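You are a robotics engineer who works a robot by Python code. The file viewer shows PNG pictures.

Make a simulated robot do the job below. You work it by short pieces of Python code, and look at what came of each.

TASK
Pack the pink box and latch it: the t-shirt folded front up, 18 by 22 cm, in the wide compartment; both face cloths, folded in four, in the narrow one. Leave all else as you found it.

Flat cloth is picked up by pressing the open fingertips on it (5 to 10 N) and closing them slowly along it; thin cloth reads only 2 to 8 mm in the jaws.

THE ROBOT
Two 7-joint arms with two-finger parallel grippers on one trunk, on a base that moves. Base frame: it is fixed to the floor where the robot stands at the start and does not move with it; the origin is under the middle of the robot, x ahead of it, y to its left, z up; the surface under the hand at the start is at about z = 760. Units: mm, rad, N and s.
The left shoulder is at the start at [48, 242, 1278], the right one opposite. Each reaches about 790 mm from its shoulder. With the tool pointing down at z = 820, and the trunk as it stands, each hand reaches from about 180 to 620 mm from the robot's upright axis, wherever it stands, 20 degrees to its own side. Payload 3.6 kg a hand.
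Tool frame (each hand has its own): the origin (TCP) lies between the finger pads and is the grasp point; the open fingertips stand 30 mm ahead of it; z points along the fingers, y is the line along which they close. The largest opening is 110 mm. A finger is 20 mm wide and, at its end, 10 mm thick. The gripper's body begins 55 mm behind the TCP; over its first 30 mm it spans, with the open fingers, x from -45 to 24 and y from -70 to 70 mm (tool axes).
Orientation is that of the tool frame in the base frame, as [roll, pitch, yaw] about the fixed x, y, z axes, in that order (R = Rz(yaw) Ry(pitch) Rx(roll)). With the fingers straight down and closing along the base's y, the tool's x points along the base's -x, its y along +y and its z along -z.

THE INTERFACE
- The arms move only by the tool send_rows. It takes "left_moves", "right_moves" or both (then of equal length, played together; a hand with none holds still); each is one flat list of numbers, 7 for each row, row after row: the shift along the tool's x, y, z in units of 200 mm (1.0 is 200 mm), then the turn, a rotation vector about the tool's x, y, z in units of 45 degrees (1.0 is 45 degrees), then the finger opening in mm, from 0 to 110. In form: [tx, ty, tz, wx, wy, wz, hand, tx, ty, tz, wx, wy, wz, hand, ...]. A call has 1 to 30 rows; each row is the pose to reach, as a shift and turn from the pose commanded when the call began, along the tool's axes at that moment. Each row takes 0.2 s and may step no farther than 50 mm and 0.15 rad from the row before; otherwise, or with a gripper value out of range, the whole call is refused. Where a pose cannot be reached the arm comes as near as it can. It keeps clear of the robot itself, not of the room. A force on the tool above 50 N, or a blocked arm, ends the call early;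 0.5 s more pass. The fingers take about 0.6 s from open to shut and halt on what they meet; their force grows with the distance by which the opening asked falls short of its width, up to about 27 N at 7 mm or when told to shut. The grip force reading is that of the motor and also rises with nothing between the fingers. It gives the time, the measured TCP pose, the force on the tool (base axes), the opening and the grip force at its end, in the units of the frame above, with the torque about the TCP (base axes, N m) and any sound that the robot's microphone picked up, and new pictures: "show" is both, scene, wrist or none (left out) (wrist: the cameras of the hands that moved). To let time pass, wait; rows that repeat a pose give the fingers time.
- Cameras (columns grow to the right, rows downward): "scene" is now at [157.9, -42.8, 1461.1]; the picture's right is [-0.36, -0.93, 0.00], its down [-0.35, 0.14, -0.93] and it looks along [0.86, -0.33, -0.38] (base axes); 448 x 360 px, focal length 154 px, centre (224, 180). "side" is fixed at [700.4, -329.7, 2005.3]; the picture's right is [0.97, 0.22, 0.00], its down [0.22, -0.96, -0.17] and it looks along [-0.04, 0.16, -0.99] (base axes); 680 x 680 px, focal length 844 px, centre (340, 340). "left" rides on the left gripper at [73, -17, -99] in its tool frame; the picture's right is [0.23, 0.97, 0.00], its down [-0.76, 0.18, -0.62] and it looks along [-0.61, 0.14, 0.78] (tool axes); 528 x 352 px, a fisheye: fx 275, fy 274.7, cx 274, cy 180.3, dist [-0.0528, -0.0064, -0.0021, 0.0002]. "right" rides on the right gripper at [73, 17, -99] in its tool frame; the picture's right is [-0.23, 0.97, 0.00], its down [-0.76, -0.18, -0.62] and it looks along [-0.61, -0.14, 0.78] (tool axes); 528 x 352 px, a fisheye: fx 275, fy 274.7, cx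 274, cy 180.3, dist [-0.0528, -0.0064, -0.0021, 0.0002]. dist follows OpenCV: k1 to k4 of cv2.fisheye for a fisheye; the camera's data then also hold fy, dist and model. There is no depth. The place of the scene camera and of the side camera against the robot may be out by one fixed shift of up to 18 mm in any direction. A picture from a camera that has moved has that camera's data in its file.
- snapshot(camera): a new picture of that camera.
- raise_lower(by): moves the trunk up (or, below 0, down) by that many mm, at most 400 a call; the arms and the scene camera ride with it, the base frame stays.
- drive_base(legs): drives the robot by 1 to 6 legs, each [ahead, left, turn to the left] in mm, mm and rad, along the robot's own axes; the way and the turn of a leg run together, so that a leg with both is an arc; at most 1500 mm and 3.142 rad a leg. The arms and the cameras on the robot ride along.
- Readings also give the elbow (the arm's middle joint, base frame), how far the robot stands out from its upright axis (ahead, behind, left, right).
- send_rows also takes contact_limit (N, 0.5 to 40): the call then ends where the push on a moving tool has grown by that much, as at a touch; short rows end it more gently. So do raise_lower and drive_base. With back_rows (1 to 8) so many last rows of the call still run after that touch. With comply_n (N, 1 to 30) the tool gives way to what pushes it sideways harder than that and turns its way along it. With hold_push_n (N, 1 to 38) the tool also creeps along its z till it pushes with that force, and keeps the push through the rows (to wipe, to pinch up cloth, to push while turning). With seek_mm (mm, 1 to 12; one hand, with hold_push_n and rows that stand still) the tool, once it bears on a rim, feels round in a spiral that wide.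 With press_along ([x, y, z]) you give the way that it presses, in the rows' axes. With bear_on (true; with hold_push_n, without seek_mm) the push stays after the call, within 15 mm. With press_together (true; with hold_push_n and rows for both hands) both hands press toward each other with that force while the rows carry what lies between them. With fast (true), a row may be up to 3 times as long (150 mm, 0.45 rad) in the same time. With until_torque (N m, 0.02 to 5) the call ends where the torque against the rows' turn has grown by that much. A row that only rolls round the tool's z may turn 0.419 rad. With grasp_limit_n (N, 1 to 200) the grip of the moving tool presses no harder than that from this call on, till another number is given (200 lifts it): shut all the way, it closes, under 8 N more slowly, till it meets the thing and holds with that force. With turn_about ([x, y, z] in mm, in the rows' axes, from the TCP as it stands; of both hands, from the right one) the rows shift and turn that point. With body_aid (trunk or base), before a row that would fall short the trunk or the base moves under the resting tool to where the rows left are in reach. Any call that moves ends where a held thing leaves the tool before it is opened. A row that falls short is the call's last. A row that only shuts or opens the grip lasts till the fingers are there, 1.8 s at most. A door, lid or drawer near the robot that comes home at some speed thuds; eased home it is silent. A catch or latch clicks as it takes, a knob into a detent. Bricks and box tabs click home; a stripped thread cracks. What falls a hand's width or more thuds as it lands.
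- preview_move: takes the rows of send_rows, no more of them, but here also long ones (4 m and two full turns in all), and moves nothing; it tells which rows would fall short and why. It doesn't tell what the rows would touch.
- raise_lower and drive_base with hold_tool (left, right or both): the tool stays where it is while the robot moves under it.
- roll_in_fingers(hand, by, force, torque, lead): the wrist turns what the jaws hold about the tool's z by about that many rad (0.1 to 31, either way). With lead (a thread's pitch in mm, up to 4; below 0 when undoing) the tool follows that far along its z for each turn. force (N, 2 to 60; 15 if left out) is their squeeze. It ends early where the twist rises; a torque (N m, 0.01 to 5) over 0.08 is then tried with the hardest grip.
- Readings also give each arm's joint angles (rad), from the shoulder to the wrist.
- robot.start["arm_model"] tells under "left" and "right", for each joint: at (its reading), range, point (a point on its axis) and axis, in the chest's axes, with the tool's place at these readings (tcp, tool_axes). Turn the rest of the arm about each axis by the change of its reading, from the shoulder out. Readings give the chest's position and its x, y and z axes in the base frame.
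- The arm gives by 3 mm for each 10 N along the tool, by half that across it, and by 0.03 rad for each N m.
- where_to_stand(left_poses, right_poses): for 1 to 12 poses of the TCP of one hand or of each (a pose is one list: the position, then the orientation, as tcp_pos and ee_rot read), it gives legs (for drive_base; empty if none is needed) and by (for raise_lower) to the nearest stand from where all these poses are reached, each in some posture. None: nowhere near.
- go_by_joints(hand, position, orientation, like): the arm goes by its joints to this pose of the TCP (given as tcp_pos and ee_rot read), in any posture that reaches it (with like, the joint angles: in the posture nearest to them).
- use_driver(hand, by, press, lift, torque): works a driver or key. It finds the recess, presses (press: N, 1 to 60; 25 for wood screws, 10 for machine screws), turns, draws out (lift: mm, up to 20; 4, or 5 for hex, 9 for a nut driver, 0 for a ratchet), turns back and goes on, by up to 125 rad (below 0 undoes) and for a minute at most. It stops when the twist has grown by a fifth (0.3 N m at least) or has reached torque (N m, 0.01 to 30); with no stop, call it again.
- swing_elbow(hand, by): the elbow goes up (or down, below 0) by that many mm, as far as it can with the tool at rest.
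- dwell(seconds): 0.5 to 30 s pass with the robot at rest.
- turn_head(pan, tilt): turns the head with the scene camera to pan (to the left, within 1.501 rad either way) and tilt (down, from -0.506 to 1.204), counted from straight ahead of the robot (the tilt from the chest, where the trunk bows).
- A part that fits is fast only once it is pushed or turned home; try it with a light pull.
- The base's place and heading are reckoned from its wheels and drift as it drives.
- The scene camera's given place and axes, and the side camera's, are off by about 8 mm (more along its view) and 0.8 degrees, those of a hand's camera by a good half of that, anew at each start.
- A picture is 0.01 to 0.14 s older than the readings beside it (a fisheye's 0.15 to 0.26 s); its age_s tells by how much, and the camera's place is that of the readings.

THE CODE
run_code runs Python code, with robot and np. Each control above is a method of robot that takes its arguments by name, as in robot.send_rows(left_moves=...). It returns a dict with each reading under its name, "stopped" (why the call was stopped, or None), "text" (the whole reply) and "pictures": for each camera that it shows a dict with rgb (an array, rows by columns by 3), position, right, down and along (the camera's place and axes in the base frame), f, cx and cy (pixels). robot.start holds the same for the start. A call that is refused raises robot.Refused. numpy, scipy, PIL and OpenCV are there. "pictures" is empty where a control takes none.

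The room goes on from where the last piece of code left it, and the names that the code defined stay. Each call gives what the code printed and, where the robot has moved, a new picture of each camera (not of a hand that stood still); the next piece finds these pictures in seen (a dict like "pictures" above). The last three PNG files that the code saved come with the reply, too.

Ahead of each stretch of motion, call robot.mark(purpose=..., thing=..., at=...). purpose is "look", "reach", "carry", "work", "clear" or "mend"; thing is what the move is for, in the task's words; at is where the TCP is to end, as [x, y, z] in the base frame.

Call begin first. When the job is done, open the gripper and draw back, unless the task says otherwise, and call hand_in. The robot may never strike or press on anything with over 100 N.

Request:
begin()

```text
The code runs in /workdir/runs/start0.
t: 0.0
left_tcp_pos: [420.5, -13.3, 1315.4]
left_ee_rot: [3.141, 0.0, 2.837]
left_force: [-0.3, 0.5, 1.0]
left_moment: [0.02, -0.01, -0.04]
left_opening: 109.7
left_gripper_force: 0.1
left_joint angles: [2.227, 0.113, -1.613, 1.351, 2.861, -2.124, 1.695]
left_elbow: [310.0, 247.7, 1447.9]
right_tcp_pos: [376.4, -233.5, 1305.3]
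right_ee_rot: [3.141, -0.001, 2.84]
right_force: [0.3, 0.4, 0.7]
right_moment: [0.01, -0.02, 0.01]
right_opening: 110.0
right_gripper_force: 0.0
right_joint angles: [2.26, 0.885, -1.602, 1.911, -1.915, 2.342, -2.613]
right_elbow: [228.3, -464.6, 1404.5]
trunk travel left (down, up): [-392.0, 371.0]
robot x, y, heading: [-1.5, -1.8, -0.001]
stands out: [477.0, 316.0, 309.0, 530.0]
chest position: [28.6, -0.5, 1279.7]
chest axes: [[0.997, 0.0, -0.0779], [0.0, 1.0, 0.0001], [0.0779, -0.0001, 0.997]]
head pan, tilt: [-0.367, 0.387]
at 0 s; pictures: scene, right, left, side
```

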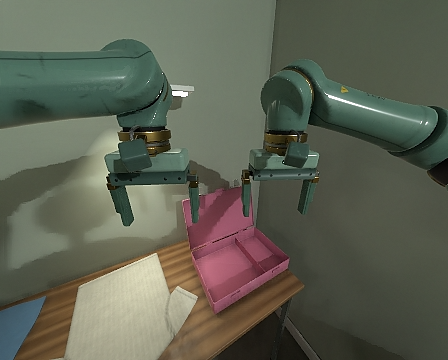

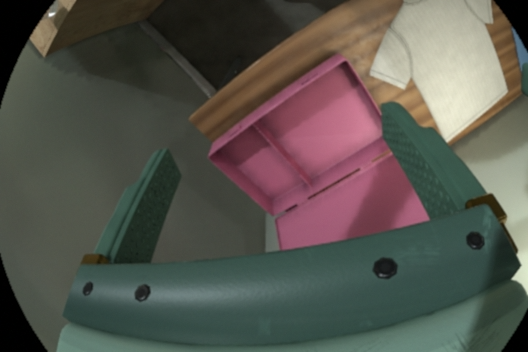

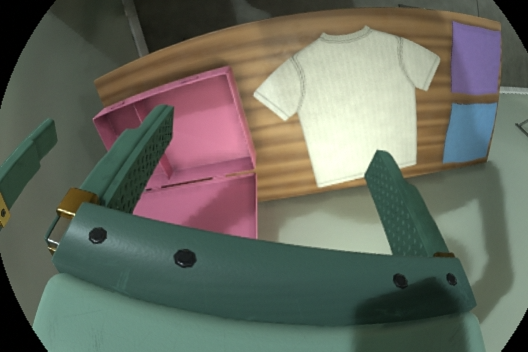

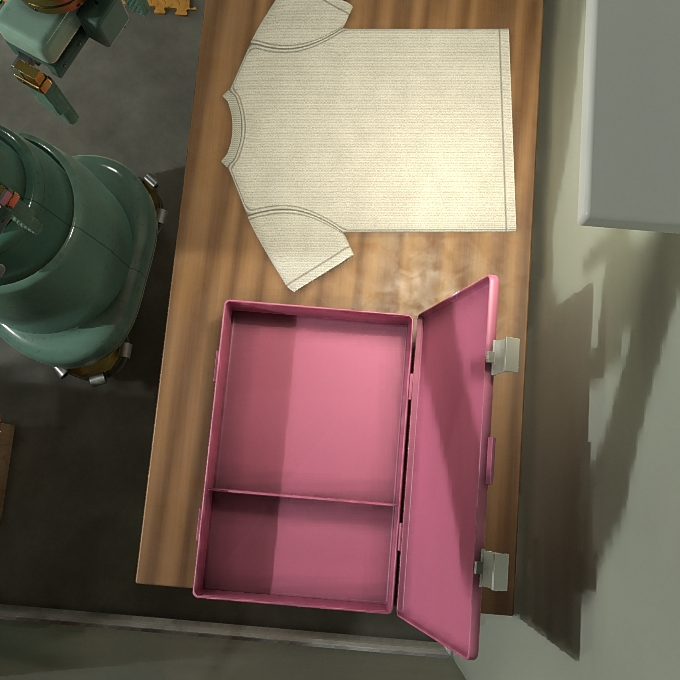

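```python
from PIL import Image
import cv2, os, json
S=robot.start
print(S.keys())
print(S['arm_model'])
for k,p in S['pictures'].items():
    print(k,{a:b for a,b in p.items() if a!='rgb'})
    Image.fromarray(p['rgb']).save(f's_{k}.png')
def up(img,name,box=None,s=3):
    im=Image.fromarray(img)
    if box: im=im.crop(box)
    im=im.resize((int(im.width*s),int(im.height*s)),Image.LANCZOS); im.save(name)
up(S['pictures']['side']['rgb'],'a.png',s=2)
up(S['pictures']['left']['rgb'],'b.png',s=3)
up(S['pictures']['scene']['rgb'],'c.png',s=3)
print([m for m in dir(robot) if not m.startswith('_')])
```

```text
dict_keys(['stopped', 'text', 't', 'left_tcp_pos', 'left_ee_rot', 'left_force', 'left_moment', 'left_opening', 'left_gripper_force', 'left_joint angles', 'left_elbow', 'right_tcp_pos', 'right_ee_rot', 'right_force', 'right_moment', 'right_opening', 'right_gripper_force', 'right_joint angles', 'right_elbow', 'trunk travel left (down, up)', 'robot x, y, heading', 'stands out', 'chest position', 'chest axes', 'head pan, tilt', 'pictures', 'arm_model'])
{'left': {'at': [2.22669, 0.11345, -1.61268, 1.35071, 2.8599, -2.12424, 1.69437], 'range': [[-1.15192, 2.96706], [-0.40143, 2.56563], [-2.56563, 2.56563], [0.03491, 2.51327], [-2.86234, 2.86234], [-2.86234, 2.86234], [-3.00197, 3.00197]], 'point': [[19.4, 173.9, 0.2], [19.4, 241.9, 0.2], [93.1, 252.5, 56.9], [268.3, 248.3, 190.4], [316.2, 170.8, 222.9], [371.8, -14.1, 255.7], [376.2, -14.1, 200.9]], 'axis': [[0.0, -1.0, 0.0001], [-0.6103, 0.0001, 0.7922], [-0.7871, -0.1132, -0.6064], [0.606, 0.0415, -0.7944], [-0.2842, 0.944, -0.1675], [-0.825, 0.3589, 0.4365], [-0.0785, 0.0007, 0.9969]], 'slides': [False, False, False, False, False, False, False], 'tcp': [386.8, -14.2, 66.3], 'tool_axes': [[-0.9514, 0.2987, -0.0751], [0.2978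, 0.9543, 0.0228], [0.0785, -0.0007, -0.9969]]}, 'right': {'at': [2.26055, 0.88523, -1.60274, 1.91096, -1.91428, 2.34258, -2.61328], 'range': [[-1.15192, 2.96706], [-0.40143, 2.56563], [-2.56563, 2.56563], [0.03491, 2.51327], [-2.86234, 2.86234], [-2.86234, 2.86234], [-3.00197, 3.00197]], 'point': [[19.4, -173.5, 0.3], [19.4, -241.5, 0.3], [65.1, -314.0, 38.0], [189.7, -464.6, 139.7], [247.7, -400.9, 183.6], [329.7, -233.5, 243.6], [334.0, -233.5, 188.8]], 'axis': [[0.0, -1.0, 0.0001], [0.6368, -0.0001, -0.7711], [0.4882, -0.774, 0.4033], [-0.6173, 0.0204, 0.7864], [0.4186, 0.8549, 0.3065], [-0.1536, 0.8443, -0.5133], [0.0775, 0.0004, -0.997]], 'slides': [False, False, False, False, False, False, False], 'tcp': [344.4, -233.4, 54.2], 'tool_axes': [[-0.9514, 0.299, -0.0739], [0.298, 0.9543, 0.0235], [0.0775, 0.0004, -0.997]]}}
scene {'position': array([ 157.9,  -42.8, 1461.1]), 'right': array([-0.3578, -0.9338,  0.    ]), 'down': array([-0.3536,  0.1355, -0.9255]), 'along': array([ 0.8642, -0.3312, -0.3787]), 'f': 153.6, 'cx': 224.0, 'cy': 180.0, 'age_s': 0.114}
right {'position': array([ 312.1, -195.9, 1403.7]), 'right': array([0.5072, 0.8619, 0.0012]), 'down': array([ 0.6742, -0.3977,  0.6225]), 'along': array([ 0.5369, -0.3149, -0.7827]), 'f': 275.0, 'cx': 274.0, 'cy': 180.3, 'fy': 274.7, 'dist': array([-0.0528, -0.0064, -0.0021,  0.0002]), 'model': 'fisheye', 'age_s': 0.219}
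left {'position': array([ 344.5,   -8.6, 1413.4]), 'right': array([0.0742, 0.9973, 0.0013]), 'down': array([ 0.7799, -0.0587,  0.623 ]), 'along': array([ 0.6214, -0.0452, -0.7822]), 'f': 275.0, 'cx': 274.0, 'cy': 180.3, 'fy': 274.7, 'dist': array([-0.0528, -0.0064, -0.0021,  0.0002]), 'model': 'fisheye', 'age_s': 0.196}
side {'position': array([ 700.4, -329.7, 2005.3]), 'right': array([0.9744, 0.2248, 0.    ]), 'down': array([ 0.2216, -0.9605, -0.1682]), 'along': array([-0.0378,  0.1639, -0.9858]), 'f': 844.2, 'cx': 340.0, 'cy': 340.0, 'age_s': 0.089}
['Refused', 'start']
at 0 s; pictures: a.png, b.png, c.png
```

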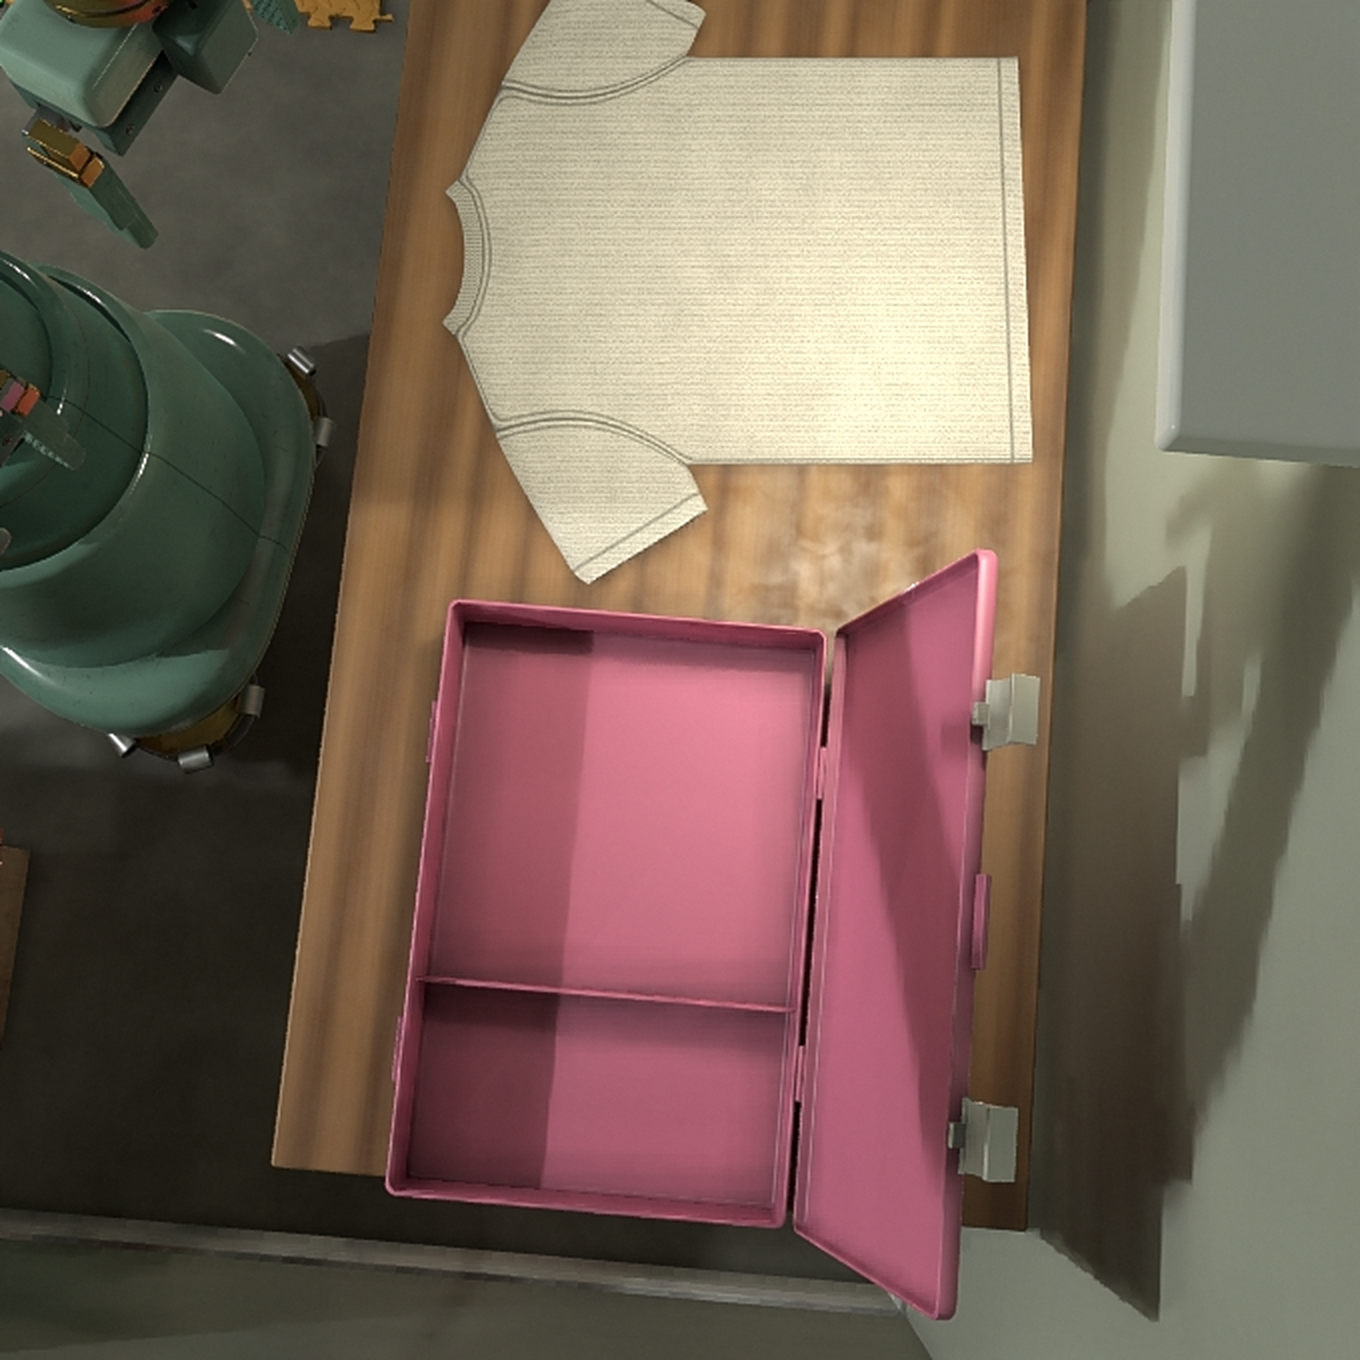

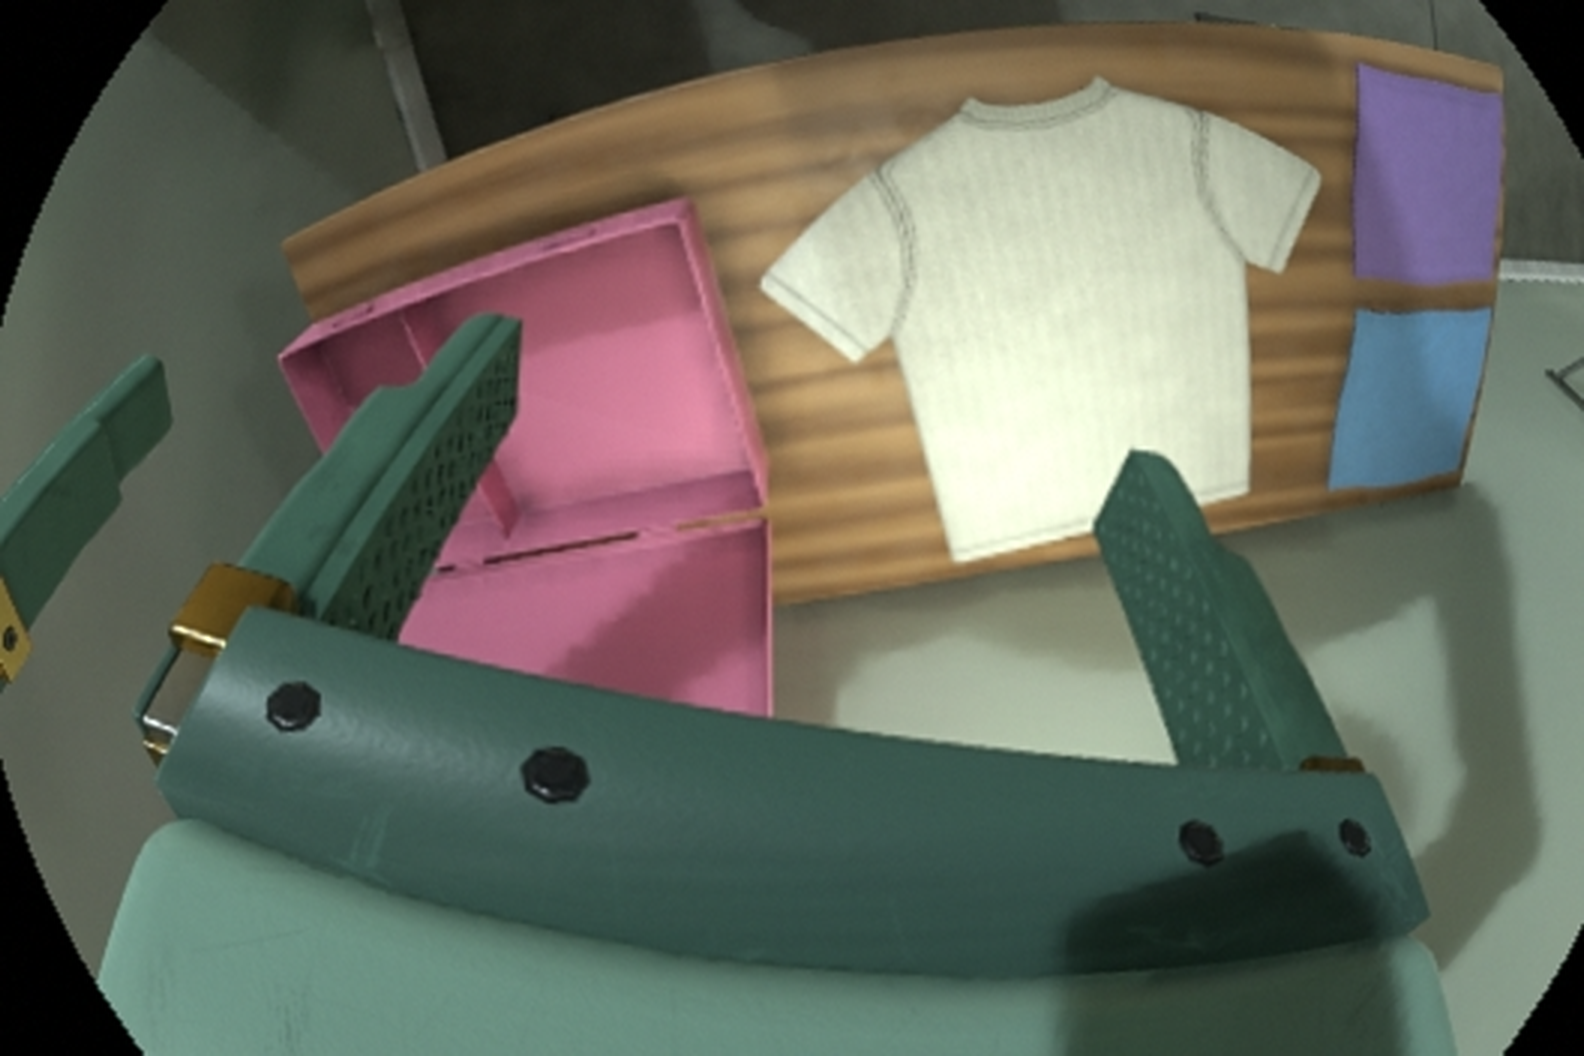

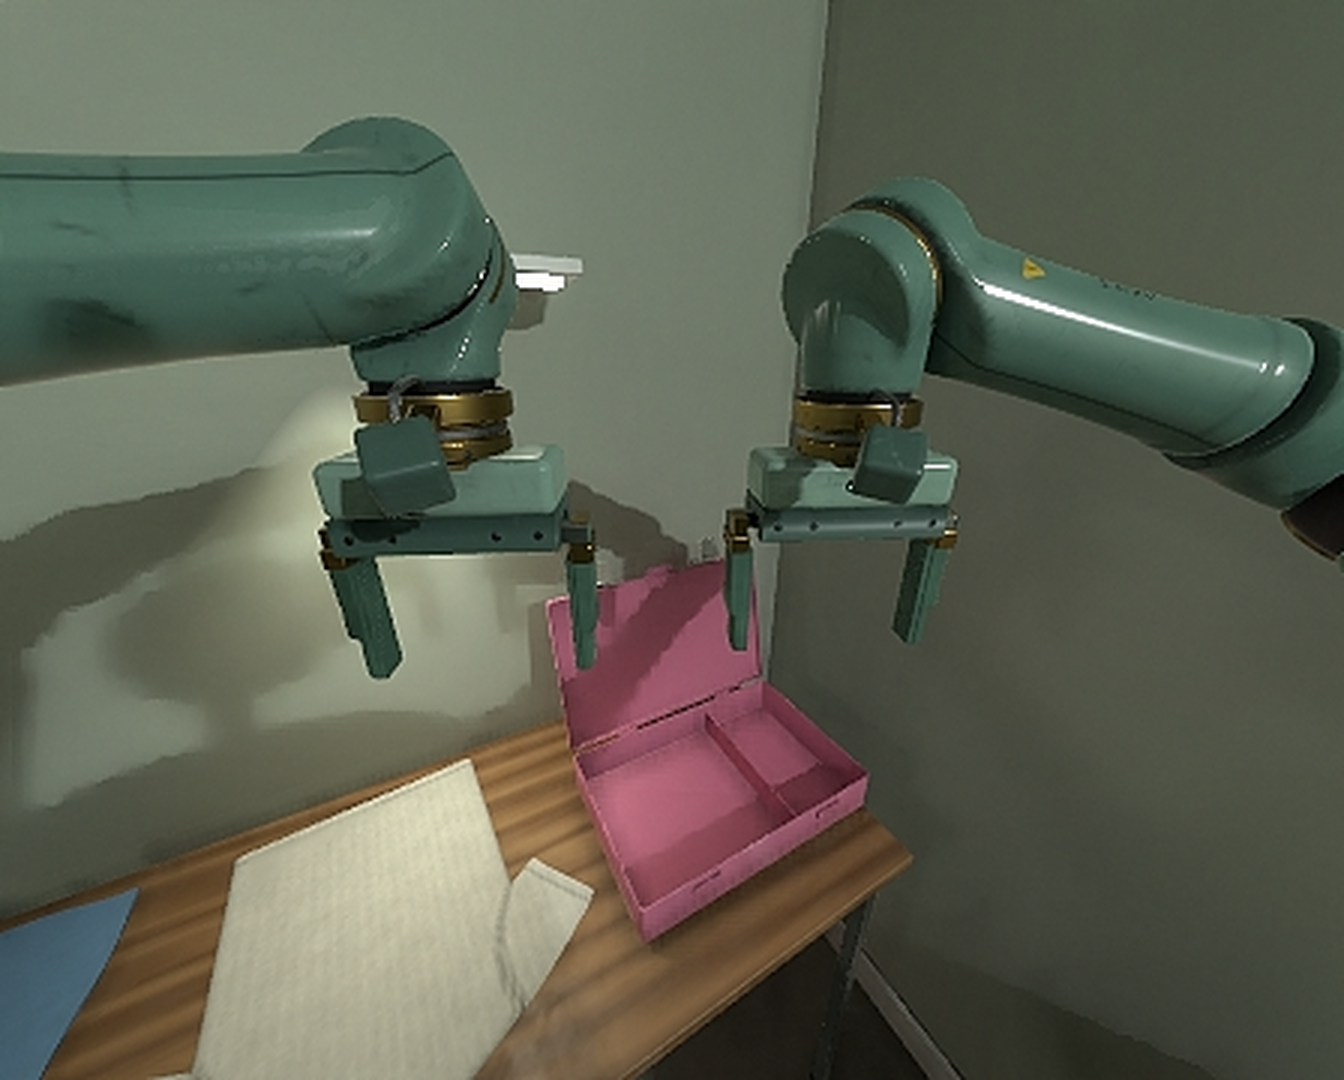

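```python
from scipy.spatial.transform import Rotation as Rot, Slerp
from PIL import ImageDraw
def ray(p,u,v):
    if p.get('model')=='fisheye':
        K=np.array([[p['f'],0,p['cx']],[0,p['fy'],p['cy']],[0,0,1.]])
        x=(u-p['cx'])/p['f']; y=(v-p['cy'])/p['fy']; rd=np.hypot(x,y); th=rd; k=p['dist']
        for _ in range(30):
            th=th-(th*(1+k[0]*th**2+k[1]*th**4+k[2]*th**6+k[3]*th**8)-rd)/(1+3*k[0]*th**2+5*k[1]*th**4+7*k[2]*th**6+9*k[3]*th**8)
        s=np.sin(th)/max(rd,1e-9); c=np.array([x*s,y*s,np.cos(th)])
    else:
        c=np.array([(u-p['cx'])/p['f'],(v-p['cy'])/p['f'],1.])
    d=c[0]*np.array(p['right'])+c[1]*np.array(p['down'])+c[2]*np.array(p['along'])
    return d/np.linalg.norm(d)
def onz(p,u,v,z=760):
    d=ray(p,u,v); o=np.array(p['position']); return o+d*(z-o[2])/d[2]
def proj(p,P):
    P=np.asarray(P,float); d=P-np.array(p['position'])
    x=d@np.array(p['right']); y=d@np.array(p['down']); z=d@np.array(p['along'])
    if p.get('model')=='fisheye':
        r=np.hypot(x,y); th=np.arctan2(r,z); k=p['dist']
        rd=th*(1+k[0]*th**2+k[1]*th**4+k[2]*th**6+k[3]*th**8)
        u=p['cx']+p['f']*rd*x/np.maximum(r,1e-9); v=p['cy']+p['fy']*rd*y/np.maximum(r,1e-9)
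        u=np.where(th<1.5,u,-1e4)
    else:
        u=np.where(z>1,p['cx']+p['f']*x/np.maximum(z,1),-1e4); v=p['cy']+p['f']*y/np.maximum(z,1)
    return u,v
def tri(obs):
    A=np.zeros((3,3)); b=np.zeros(3)
    for p,u,v in obs:
        d=ray(p,u,v); M=np.eye(3)-np.outer(d,d); A+=M; b+=M@np.array(p['position'])
    X=np.linalg.solve(A,b)
    return X,[np.linalg.norm(np.cross(X-np.array(p['position']),ray(p,u,v))) for p,u,v in obs]
def top(p,name,xr,yr,z=760,s=1.0,grid=50,pts=()):
    # picture: up=+x, left=+y
    xs=np.arange(xr[1],xr[0],-1/s); ys=np.arange(yr[1],yr[0],-1/s)
    X,Y=np.meshgrid(xs,ys,indexing='ij'); P=np.stack([X,Y,np.full_like(X,z)],-1)
    u,v=proj(p,P)
    im=cv2.remap(p['rgb'],u.astype(np.float32),v.astype(np.float32),cv2.INTER_CUBIC)
    im=Image.fromarray(im); d=ImageDraw.Draw(im,'RGBA')
    if grid:
        for x in np.arange(np.ceil(xr[0]/grid)*grid,xr[1],grid):
            r=(xr[1]-x)*s; d.line([(0,r),(im.width,r)],fill=(0,255,255,60)); d.text((2,r),str(int(x)),fill=(255,255,0,255))
        for y in np.arange(np.ceil(yr[0]/grid)*grid,yr[1],grid):
            c=(yr[1]-y)*s; d.line([(c,0),(c,im.height)],fill=(0,255,255,60)); d.text((c+1,2),str(int(y)),fill=(255,255,0,255))
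    for q in pts:
        c=(yr[1]-q[1])*s; r=(xr[1]-q[0])*s; d.ellipse([c-3,r-3,c+3,r+3],outline=(255,0,0,255))
    im.save(name)
P0=S['pictures']
top(P0['side'],'a.png',(300,1100),(-600,500),s=1.2)
top(P0['left'],'b.png',(200,1100),(-600,1000),s=1)
top(P0['scene'],'c.png',(200,1100),(-600,1000),s=1)
```

```text
at 0 s; pictures: a.png, b.png, c.png
```

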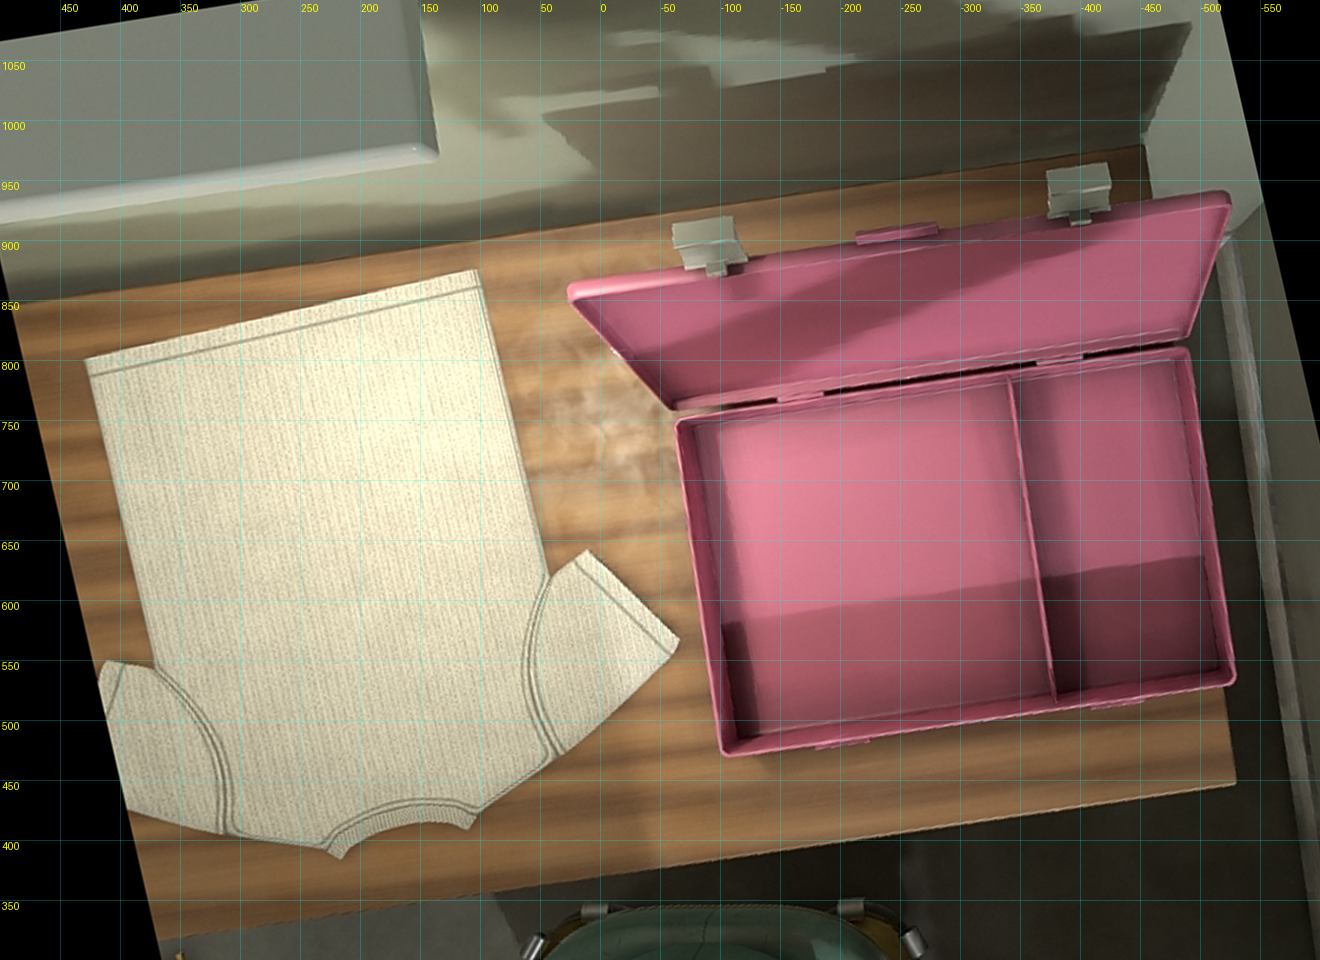

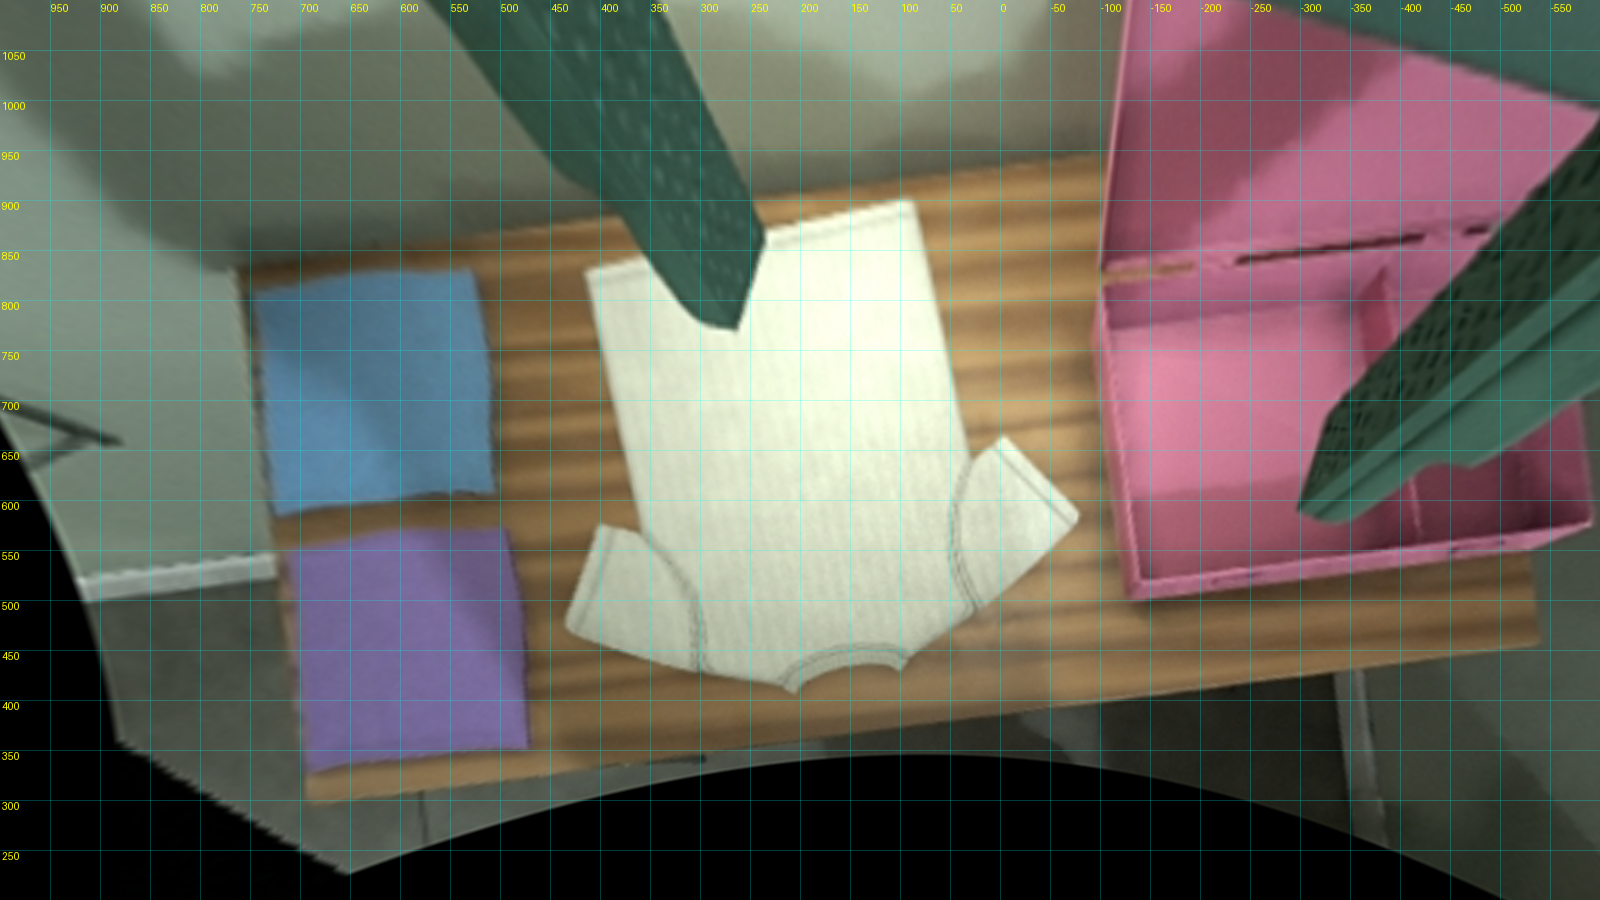

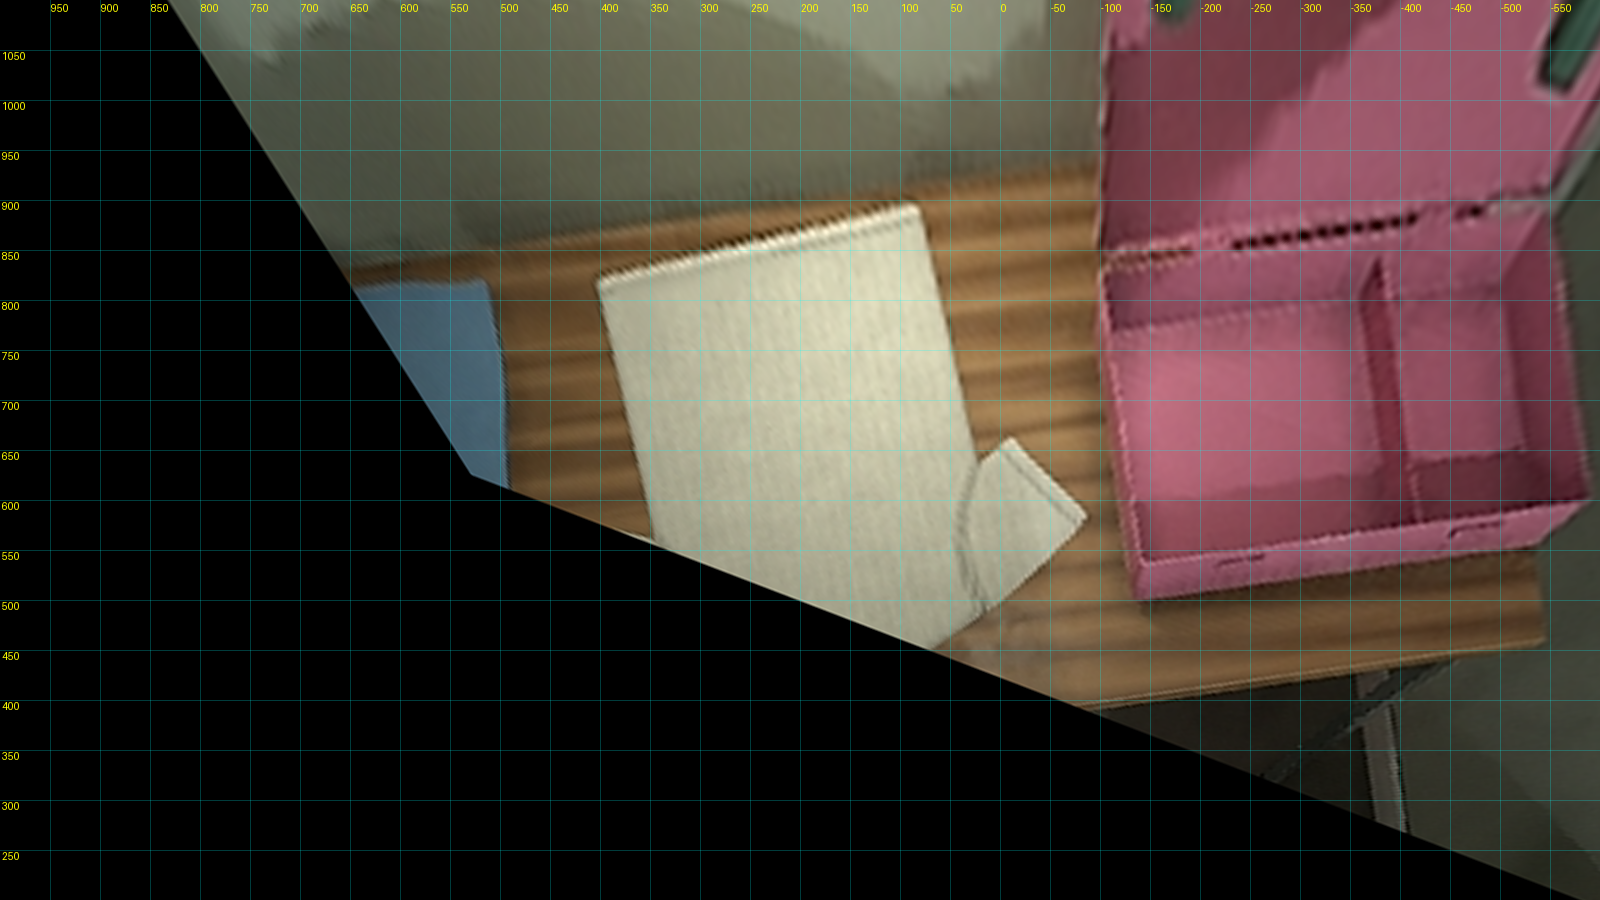

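```python
sd=P0['side']['rgb']
def crop(img,box,s): 
    im=Image.fromarray(img).crop(box); return im.resize((int(im.width*s),int(im.height*s)),Image.BICUBIC)
def montage(ims,name):
    W=sum(i.width for i in ims); H=max(i.height for i in ims); m=Image.new('RGB',(W,H)); x=0
    for i in ims: m.paste(i,(x,0)); x+=i.width
    m.save(name)
montage([crop(sd,(470,325,530,390),8),crop(sd,(460,540,520,605),8),crop(sd,(465,425,525,490),8)],'a.png')
montage([crop(sd,(205,70,285,190),7),crop(P0['scene']['rgb'],(175,170,300,320),6)],'b.png')
im=crop(sd,(0,100,240,400),4); d=ImageDraw.Draw(im)
off=np.array([-22,13,0])
for z,r,c in [(250,200,'yellow'),(500,150,'orange'),(760,150,'red'),(1000,150,'cyan')]:
    a=np.linspace(0,2*np.pi,100); P=np.stack([r*np.cos(a),r*np.sin(a),np.full_like(a,z)],-1)+off
    u,v=proj(P0['side'],P); d.line(list(zip(u*4,(v-100)*4)),fill=c)
im.save('c.png')
```

```text
at 0 s; pictures: a.png, b.png, c.png
```

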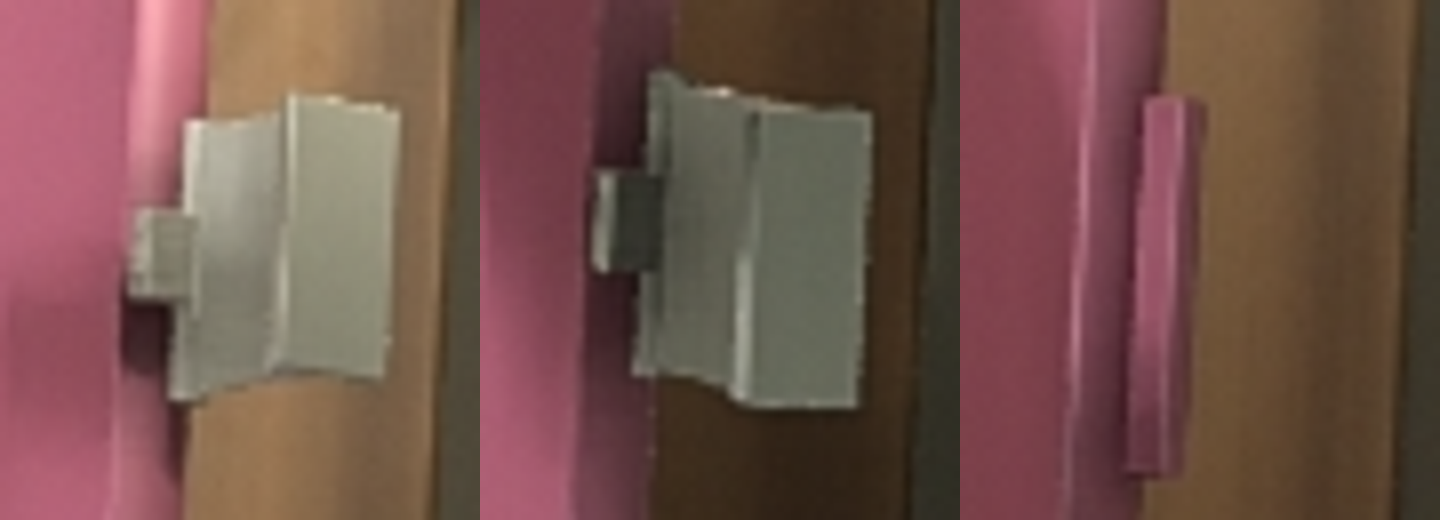

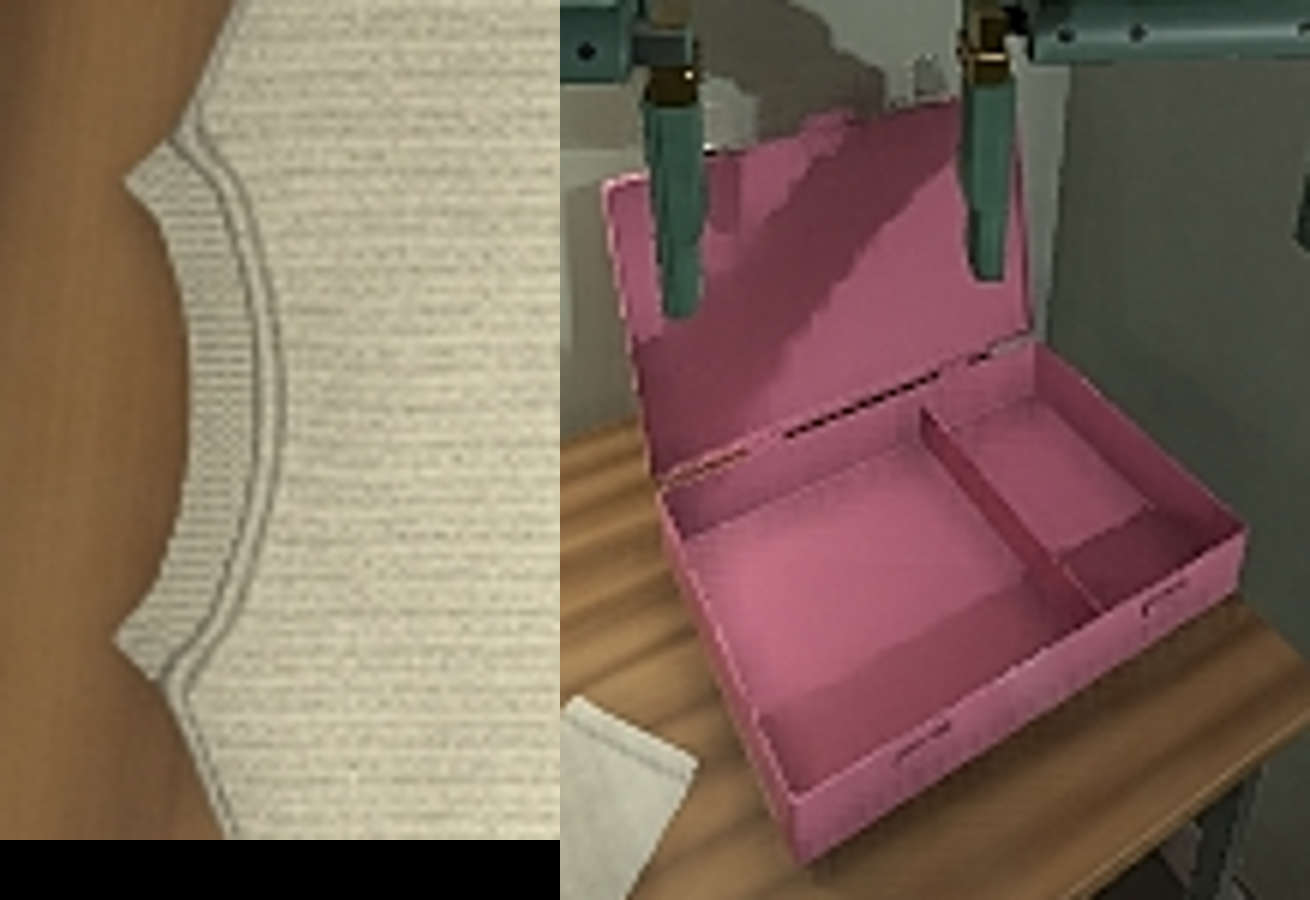

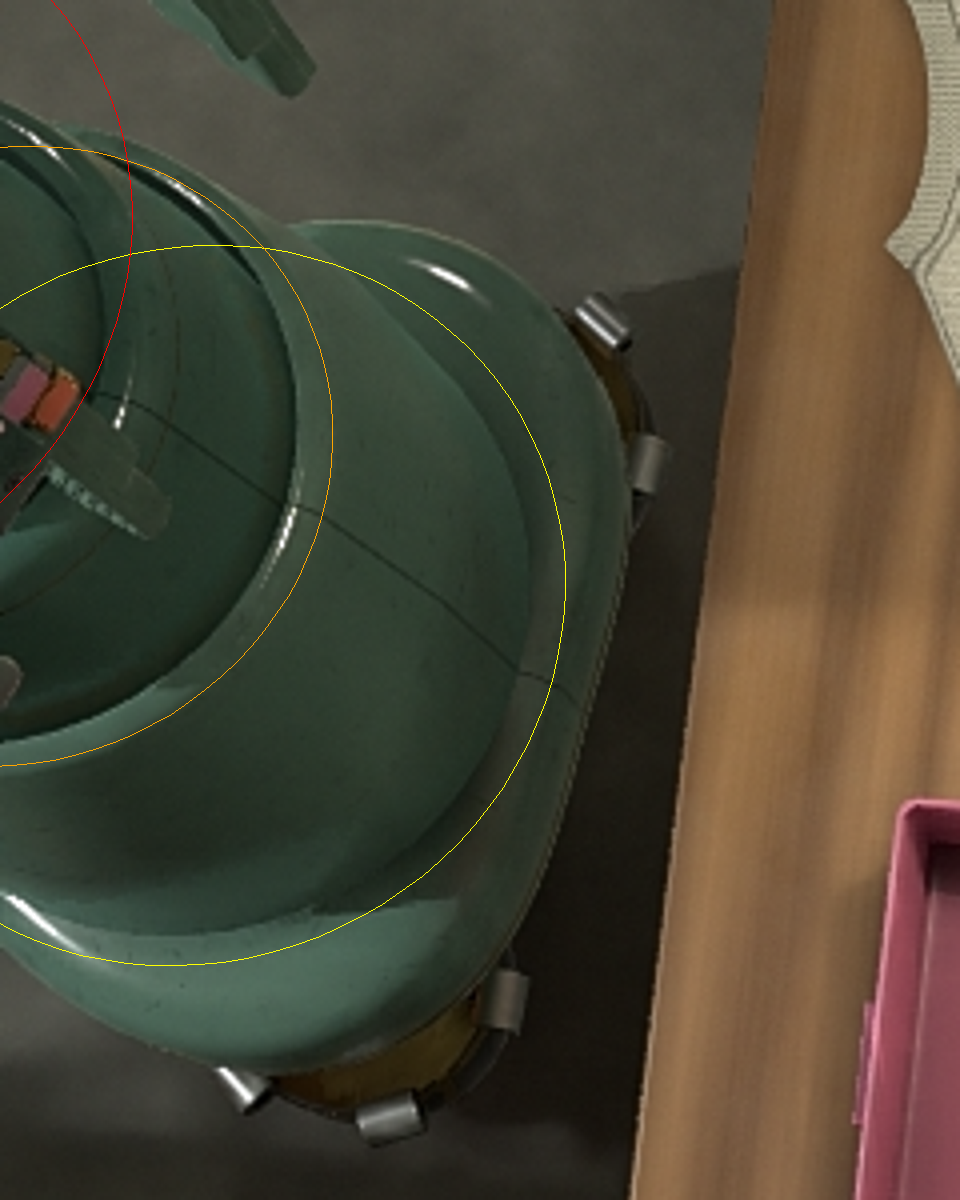

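```python
sc,sdp,lf,rt=P0['scene'],P0['side'],P0['left'],P0['right']
print('shelf corner',tri([(sc,582/3,265/3),(sdp,1162/2,443/2)]))
print('lid top left',tri([(sc,547/3,602/3),(sdp,985/2,552/2)]))
print('box rim FL',tri([(sc,641/3,908/3),(sdp,452/2,601/2),(lf,688/3,220/3)]))
print('box rim FR',tri([(sc,869/3,773/3),(sdp,388/2,1193/2),(lf,279/3,356/3),(rt,209,155)]))
print('box rim BL',tri([(sc,575/3,755/3),(sdp,826/2,632/2),(lf,766/3,505/3)]))
print('hem R',tri([(sc,471/3,759/3),(sdp,1032/2,462/2),(lf,953/3,561/3)]))
print('hem L',tri([(sc,236/3,858/3),(sdp,1018/2,58/2),(lf,1249/3,491/3)]))
print('sleeve R',tri([(sc,594/3,891/3),(sdp,588/2,583/2),(lf,761/3,285/3),(rt,369.5,73.5)]))
for n,(u,v) in dict(hemR=(1032,462),hemL=(1018,58),pitR=(691,464),pitL=(688,57),slvR_top=(588,583),slvR_low=(707,509),slvL_low=(706,13),shR=(497,434),shL=(502,85),colR=(443,323),colL=(446,191),colM=(463,258)).items():
    print(n,onz(sdp,u/2,v/2,762).round())
def pose(p,yaw=0,tilt=0):
    R=Rot.from_euler('z',yaw)*Rot.from_euler('y',-tilt)*Rot.from_matrix(np.diag([-1.,1,-1]))
    return list(map(float,p))+list(map(float,R.as_euler('xyz')))
r=robot.where_to_stand(left_poses=[pose([800,400,790],.22),pose([830,250,790],.22)],right_poses=[pose([870,100,790],.22),pose([840,250,790],.22)])
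print(r['text'])
```

```text
shelf corner (array([ 796.37636026, -166.49025671, 1559.55298215]), [np.float64(4.6321398332172645), np.float64(4.6321398332171695)])
lid top left (array([ 811.20215477,  -79.35784751, 1103.96414705]), [np.float64(6.457767739747997), np.float64(6.457767739748082)])
box rim FL (array([ 490.61296156, -120.88893291,  853.72149464]), [np.float64(9.58552970145717), np.float64(2.2531373599012743), np.float64(9.23006435701482)])
box rim FR (array([ 545.03650037, -517.74592484,  845.63563729]), [np.float64(5.2025561413756805), np.float64(1.4676756091039886), np.float64(4.7377791054510485), np.float64(0.9180767036234608)])
box rim BL (array([746.29731131, -88.04021538, 851.09762316]), [np.float64(9.583237193684036), np.float64(6.172323112279453), np.float64(3.575943810381305)])
hem R (array([871.83713347,  83.40779251, 786.31425157]), [np.float64(12.21916369554045), np.float64(9.67834483017185), np.float64(4.875414215362686)])
hem L (array([800.64982321, 397.16637942, 790.54936681]), [np.float64(12.631495678594112), np.float64(11.251477995854563), np.float64(5.030115318314922)])
sleeve R (array([571.18588104, -78.4955515 , 786.07266478]), [np.float64(9.071444612106474), np.float64(6.9812862435296115), np.float64(6.449282114773621), np.float64(3.359856400924778)])
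hemR [877. 102. 762.]
hemL [802. 428. 762.]
pitR [623.  42. 762.]
pitL [546. 369. 762.]
slvR_top [568. -66. 762.]
slvR_low [643.  10. 762.]
slvL_low [551. 410. 762.]
shR [473.  32. 762.]
shL [407. 313. 762.]
colR [411. 109. 762.]
colL [386. 216. 762.]
colM [413. 164. 762.]
legs: None
by: None
at 0 s; pictures: scene, side
```

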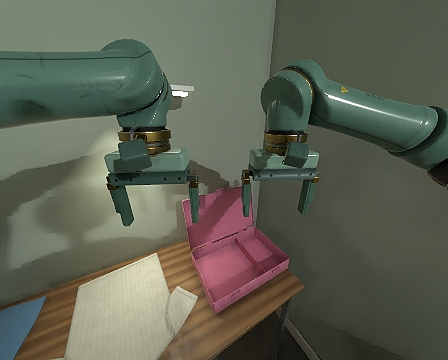

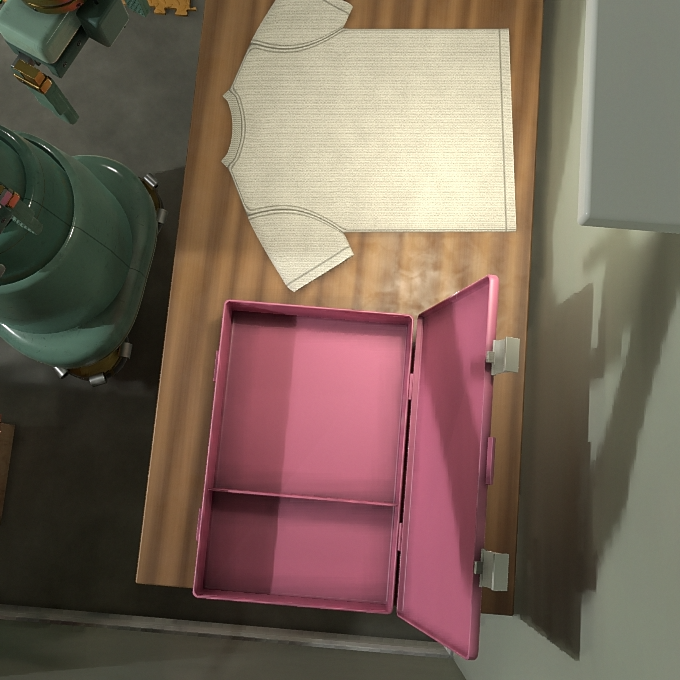

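```python
AM=S['arm_model']
def fk(h,q,full=False):
    m=AM[h]; R=np.eye(3); t=np.zeros(3); pts=[]; axs=[]
    for i in range(7):
        p=np.array(m['point'][i]); a=np.array(m['axis'][i]); a=a/np.linalg.norm(a)
        pts.append(R@p+t); axs.append(R@a)
        Ri=Rot.from_rotvec(a*(q[i]-m['at'][i])).as_matrix()
        t=R@(p-Ri@p)+t; R=R@Ri
    P=R@np.array(m['tcp'])+t; T=R@np.array(m['tool_axes']).T
    return (P,T,np.array(pts),np.array(axs)) if full else (P,T)
C0=np.array(S['chest position']); CR=np.array(S['chest axes']).T
for h in ['left','right']:
    P,T,pts,axs=fk(h,S[h+'_joint angles'],True); print(C0+CR@P,Rot.from_matrix(CR@T).as_euler('xyz'))
    print(np.linalg.norm(np.diff(pts,axis=0),axis=1),np.linalg.norm(pts[3]-pts[1]),np.linalg.norm(pts[5]-pts[3]),np.linalg.norm(P-pts[5]))
    P,T,pts,axs=fk(h,np.zeros(7),True); print(pts.round(),axs.round(2),P.round(),T.round(2))
for x,t in [(600,0),(700,0),(750,0),(800,0),(850,0),(800,.5),(850,.5),(880,.5),(880,.7)]:
    r=robot.where_to_stand(left_poses=[pose([x,300,790],.2,t)]); print(x,t,r['text'].replace('\n',' '))
```

```text
[ 419.06300673  -14.90429314 1315.59575467] [-3.14110057e+00 -1.25861582e-04  2.83841209e+00]
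[ 68.          93.58920878 220.30644566  96.73112219 195.84486207
  54.97635856] 313.3180671262543 289.534284944988 189.99307882297995
[[  19.  174.    0.]
 [  19.  242.    0.]
 [  19.  242.  -93.]
 [  49.  242. -312.]
 [  19.  242. -404.]
 [  20.  242. -600.]
 [  19.  242. -655.]] [[ 0.   -1.    0.  ]
 [ 1.    0.    0.  ]
 [-0.    0.    1.  ]
 [ 0.   -1.    0.  ]
 [-0.    0.    1.  ]
 [-0.   -0.87  0.5 ]
 [-0.    0.    1.  ]] [  20.  242. -790.] [[-1. -0.  0.]
 [-0.  1. -0.]
 [-0. -0. -1.]]
[ 376.38677334 -233.79865864 1306.88958482] [3.14089907e+00 5.70671254e-04 2.83829296e+00]
[ 68.          93.62707942 220.33703729  96.6897099  195.82328769
  54.96844549] 313.38164939274077 289.4864787830431 189.96962915229693
[[  19. -174.    0.]
 [  19. -241.    0.]
 [  19. -242.  -93.]
 [  49. -242. -312.]
 [  20. -242. -404.]
 [  20. -242. -600.]
 [  20. -242. -655.]] [[ 0.   -1.    0.  ]
 [-1.   -0.   -0.  ]
 [ 0.   -0.   -1.  ]
 [ 0.   -1.    0.  ]
 [ 0.   -0.   -1.  ]
 [ 0.   -0.87 -0.5 ]
 [ 0.   -0.   -1.  ]] [  20. -242. -790.] [[-1. -0.  0.]
 [-0.  1. -0.]
 [-0. -0. -1.]]
600 0 legs: [] by: -300.0
700 0 legs: [[75.0, 0.0, 0.0]] by: -300.0
750 0 legs: [[150.0, -75.0, 0.0]] by: -300.0
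800 0 legs: [[225.0, 0.0, 0.0]] by: -200.0
850 0 legs: [[225.0, 0.0, 0.0], [0.0, 0.0, -0.262]] by: -200.0
800 0.5 legs: [[75.0, 0.0, 0.0]] by: -300.0
850 0.5 legs: [[150.0, -75.0, 0.0]] by: -300.0
880 0.5 legs: [[225.0, 0.0, 0.0]] by: -200.0
880 0.7 legs: [[150.0, -75.0, 0.0]] by: -300.0
at 0 s; pictures: scene, side
```

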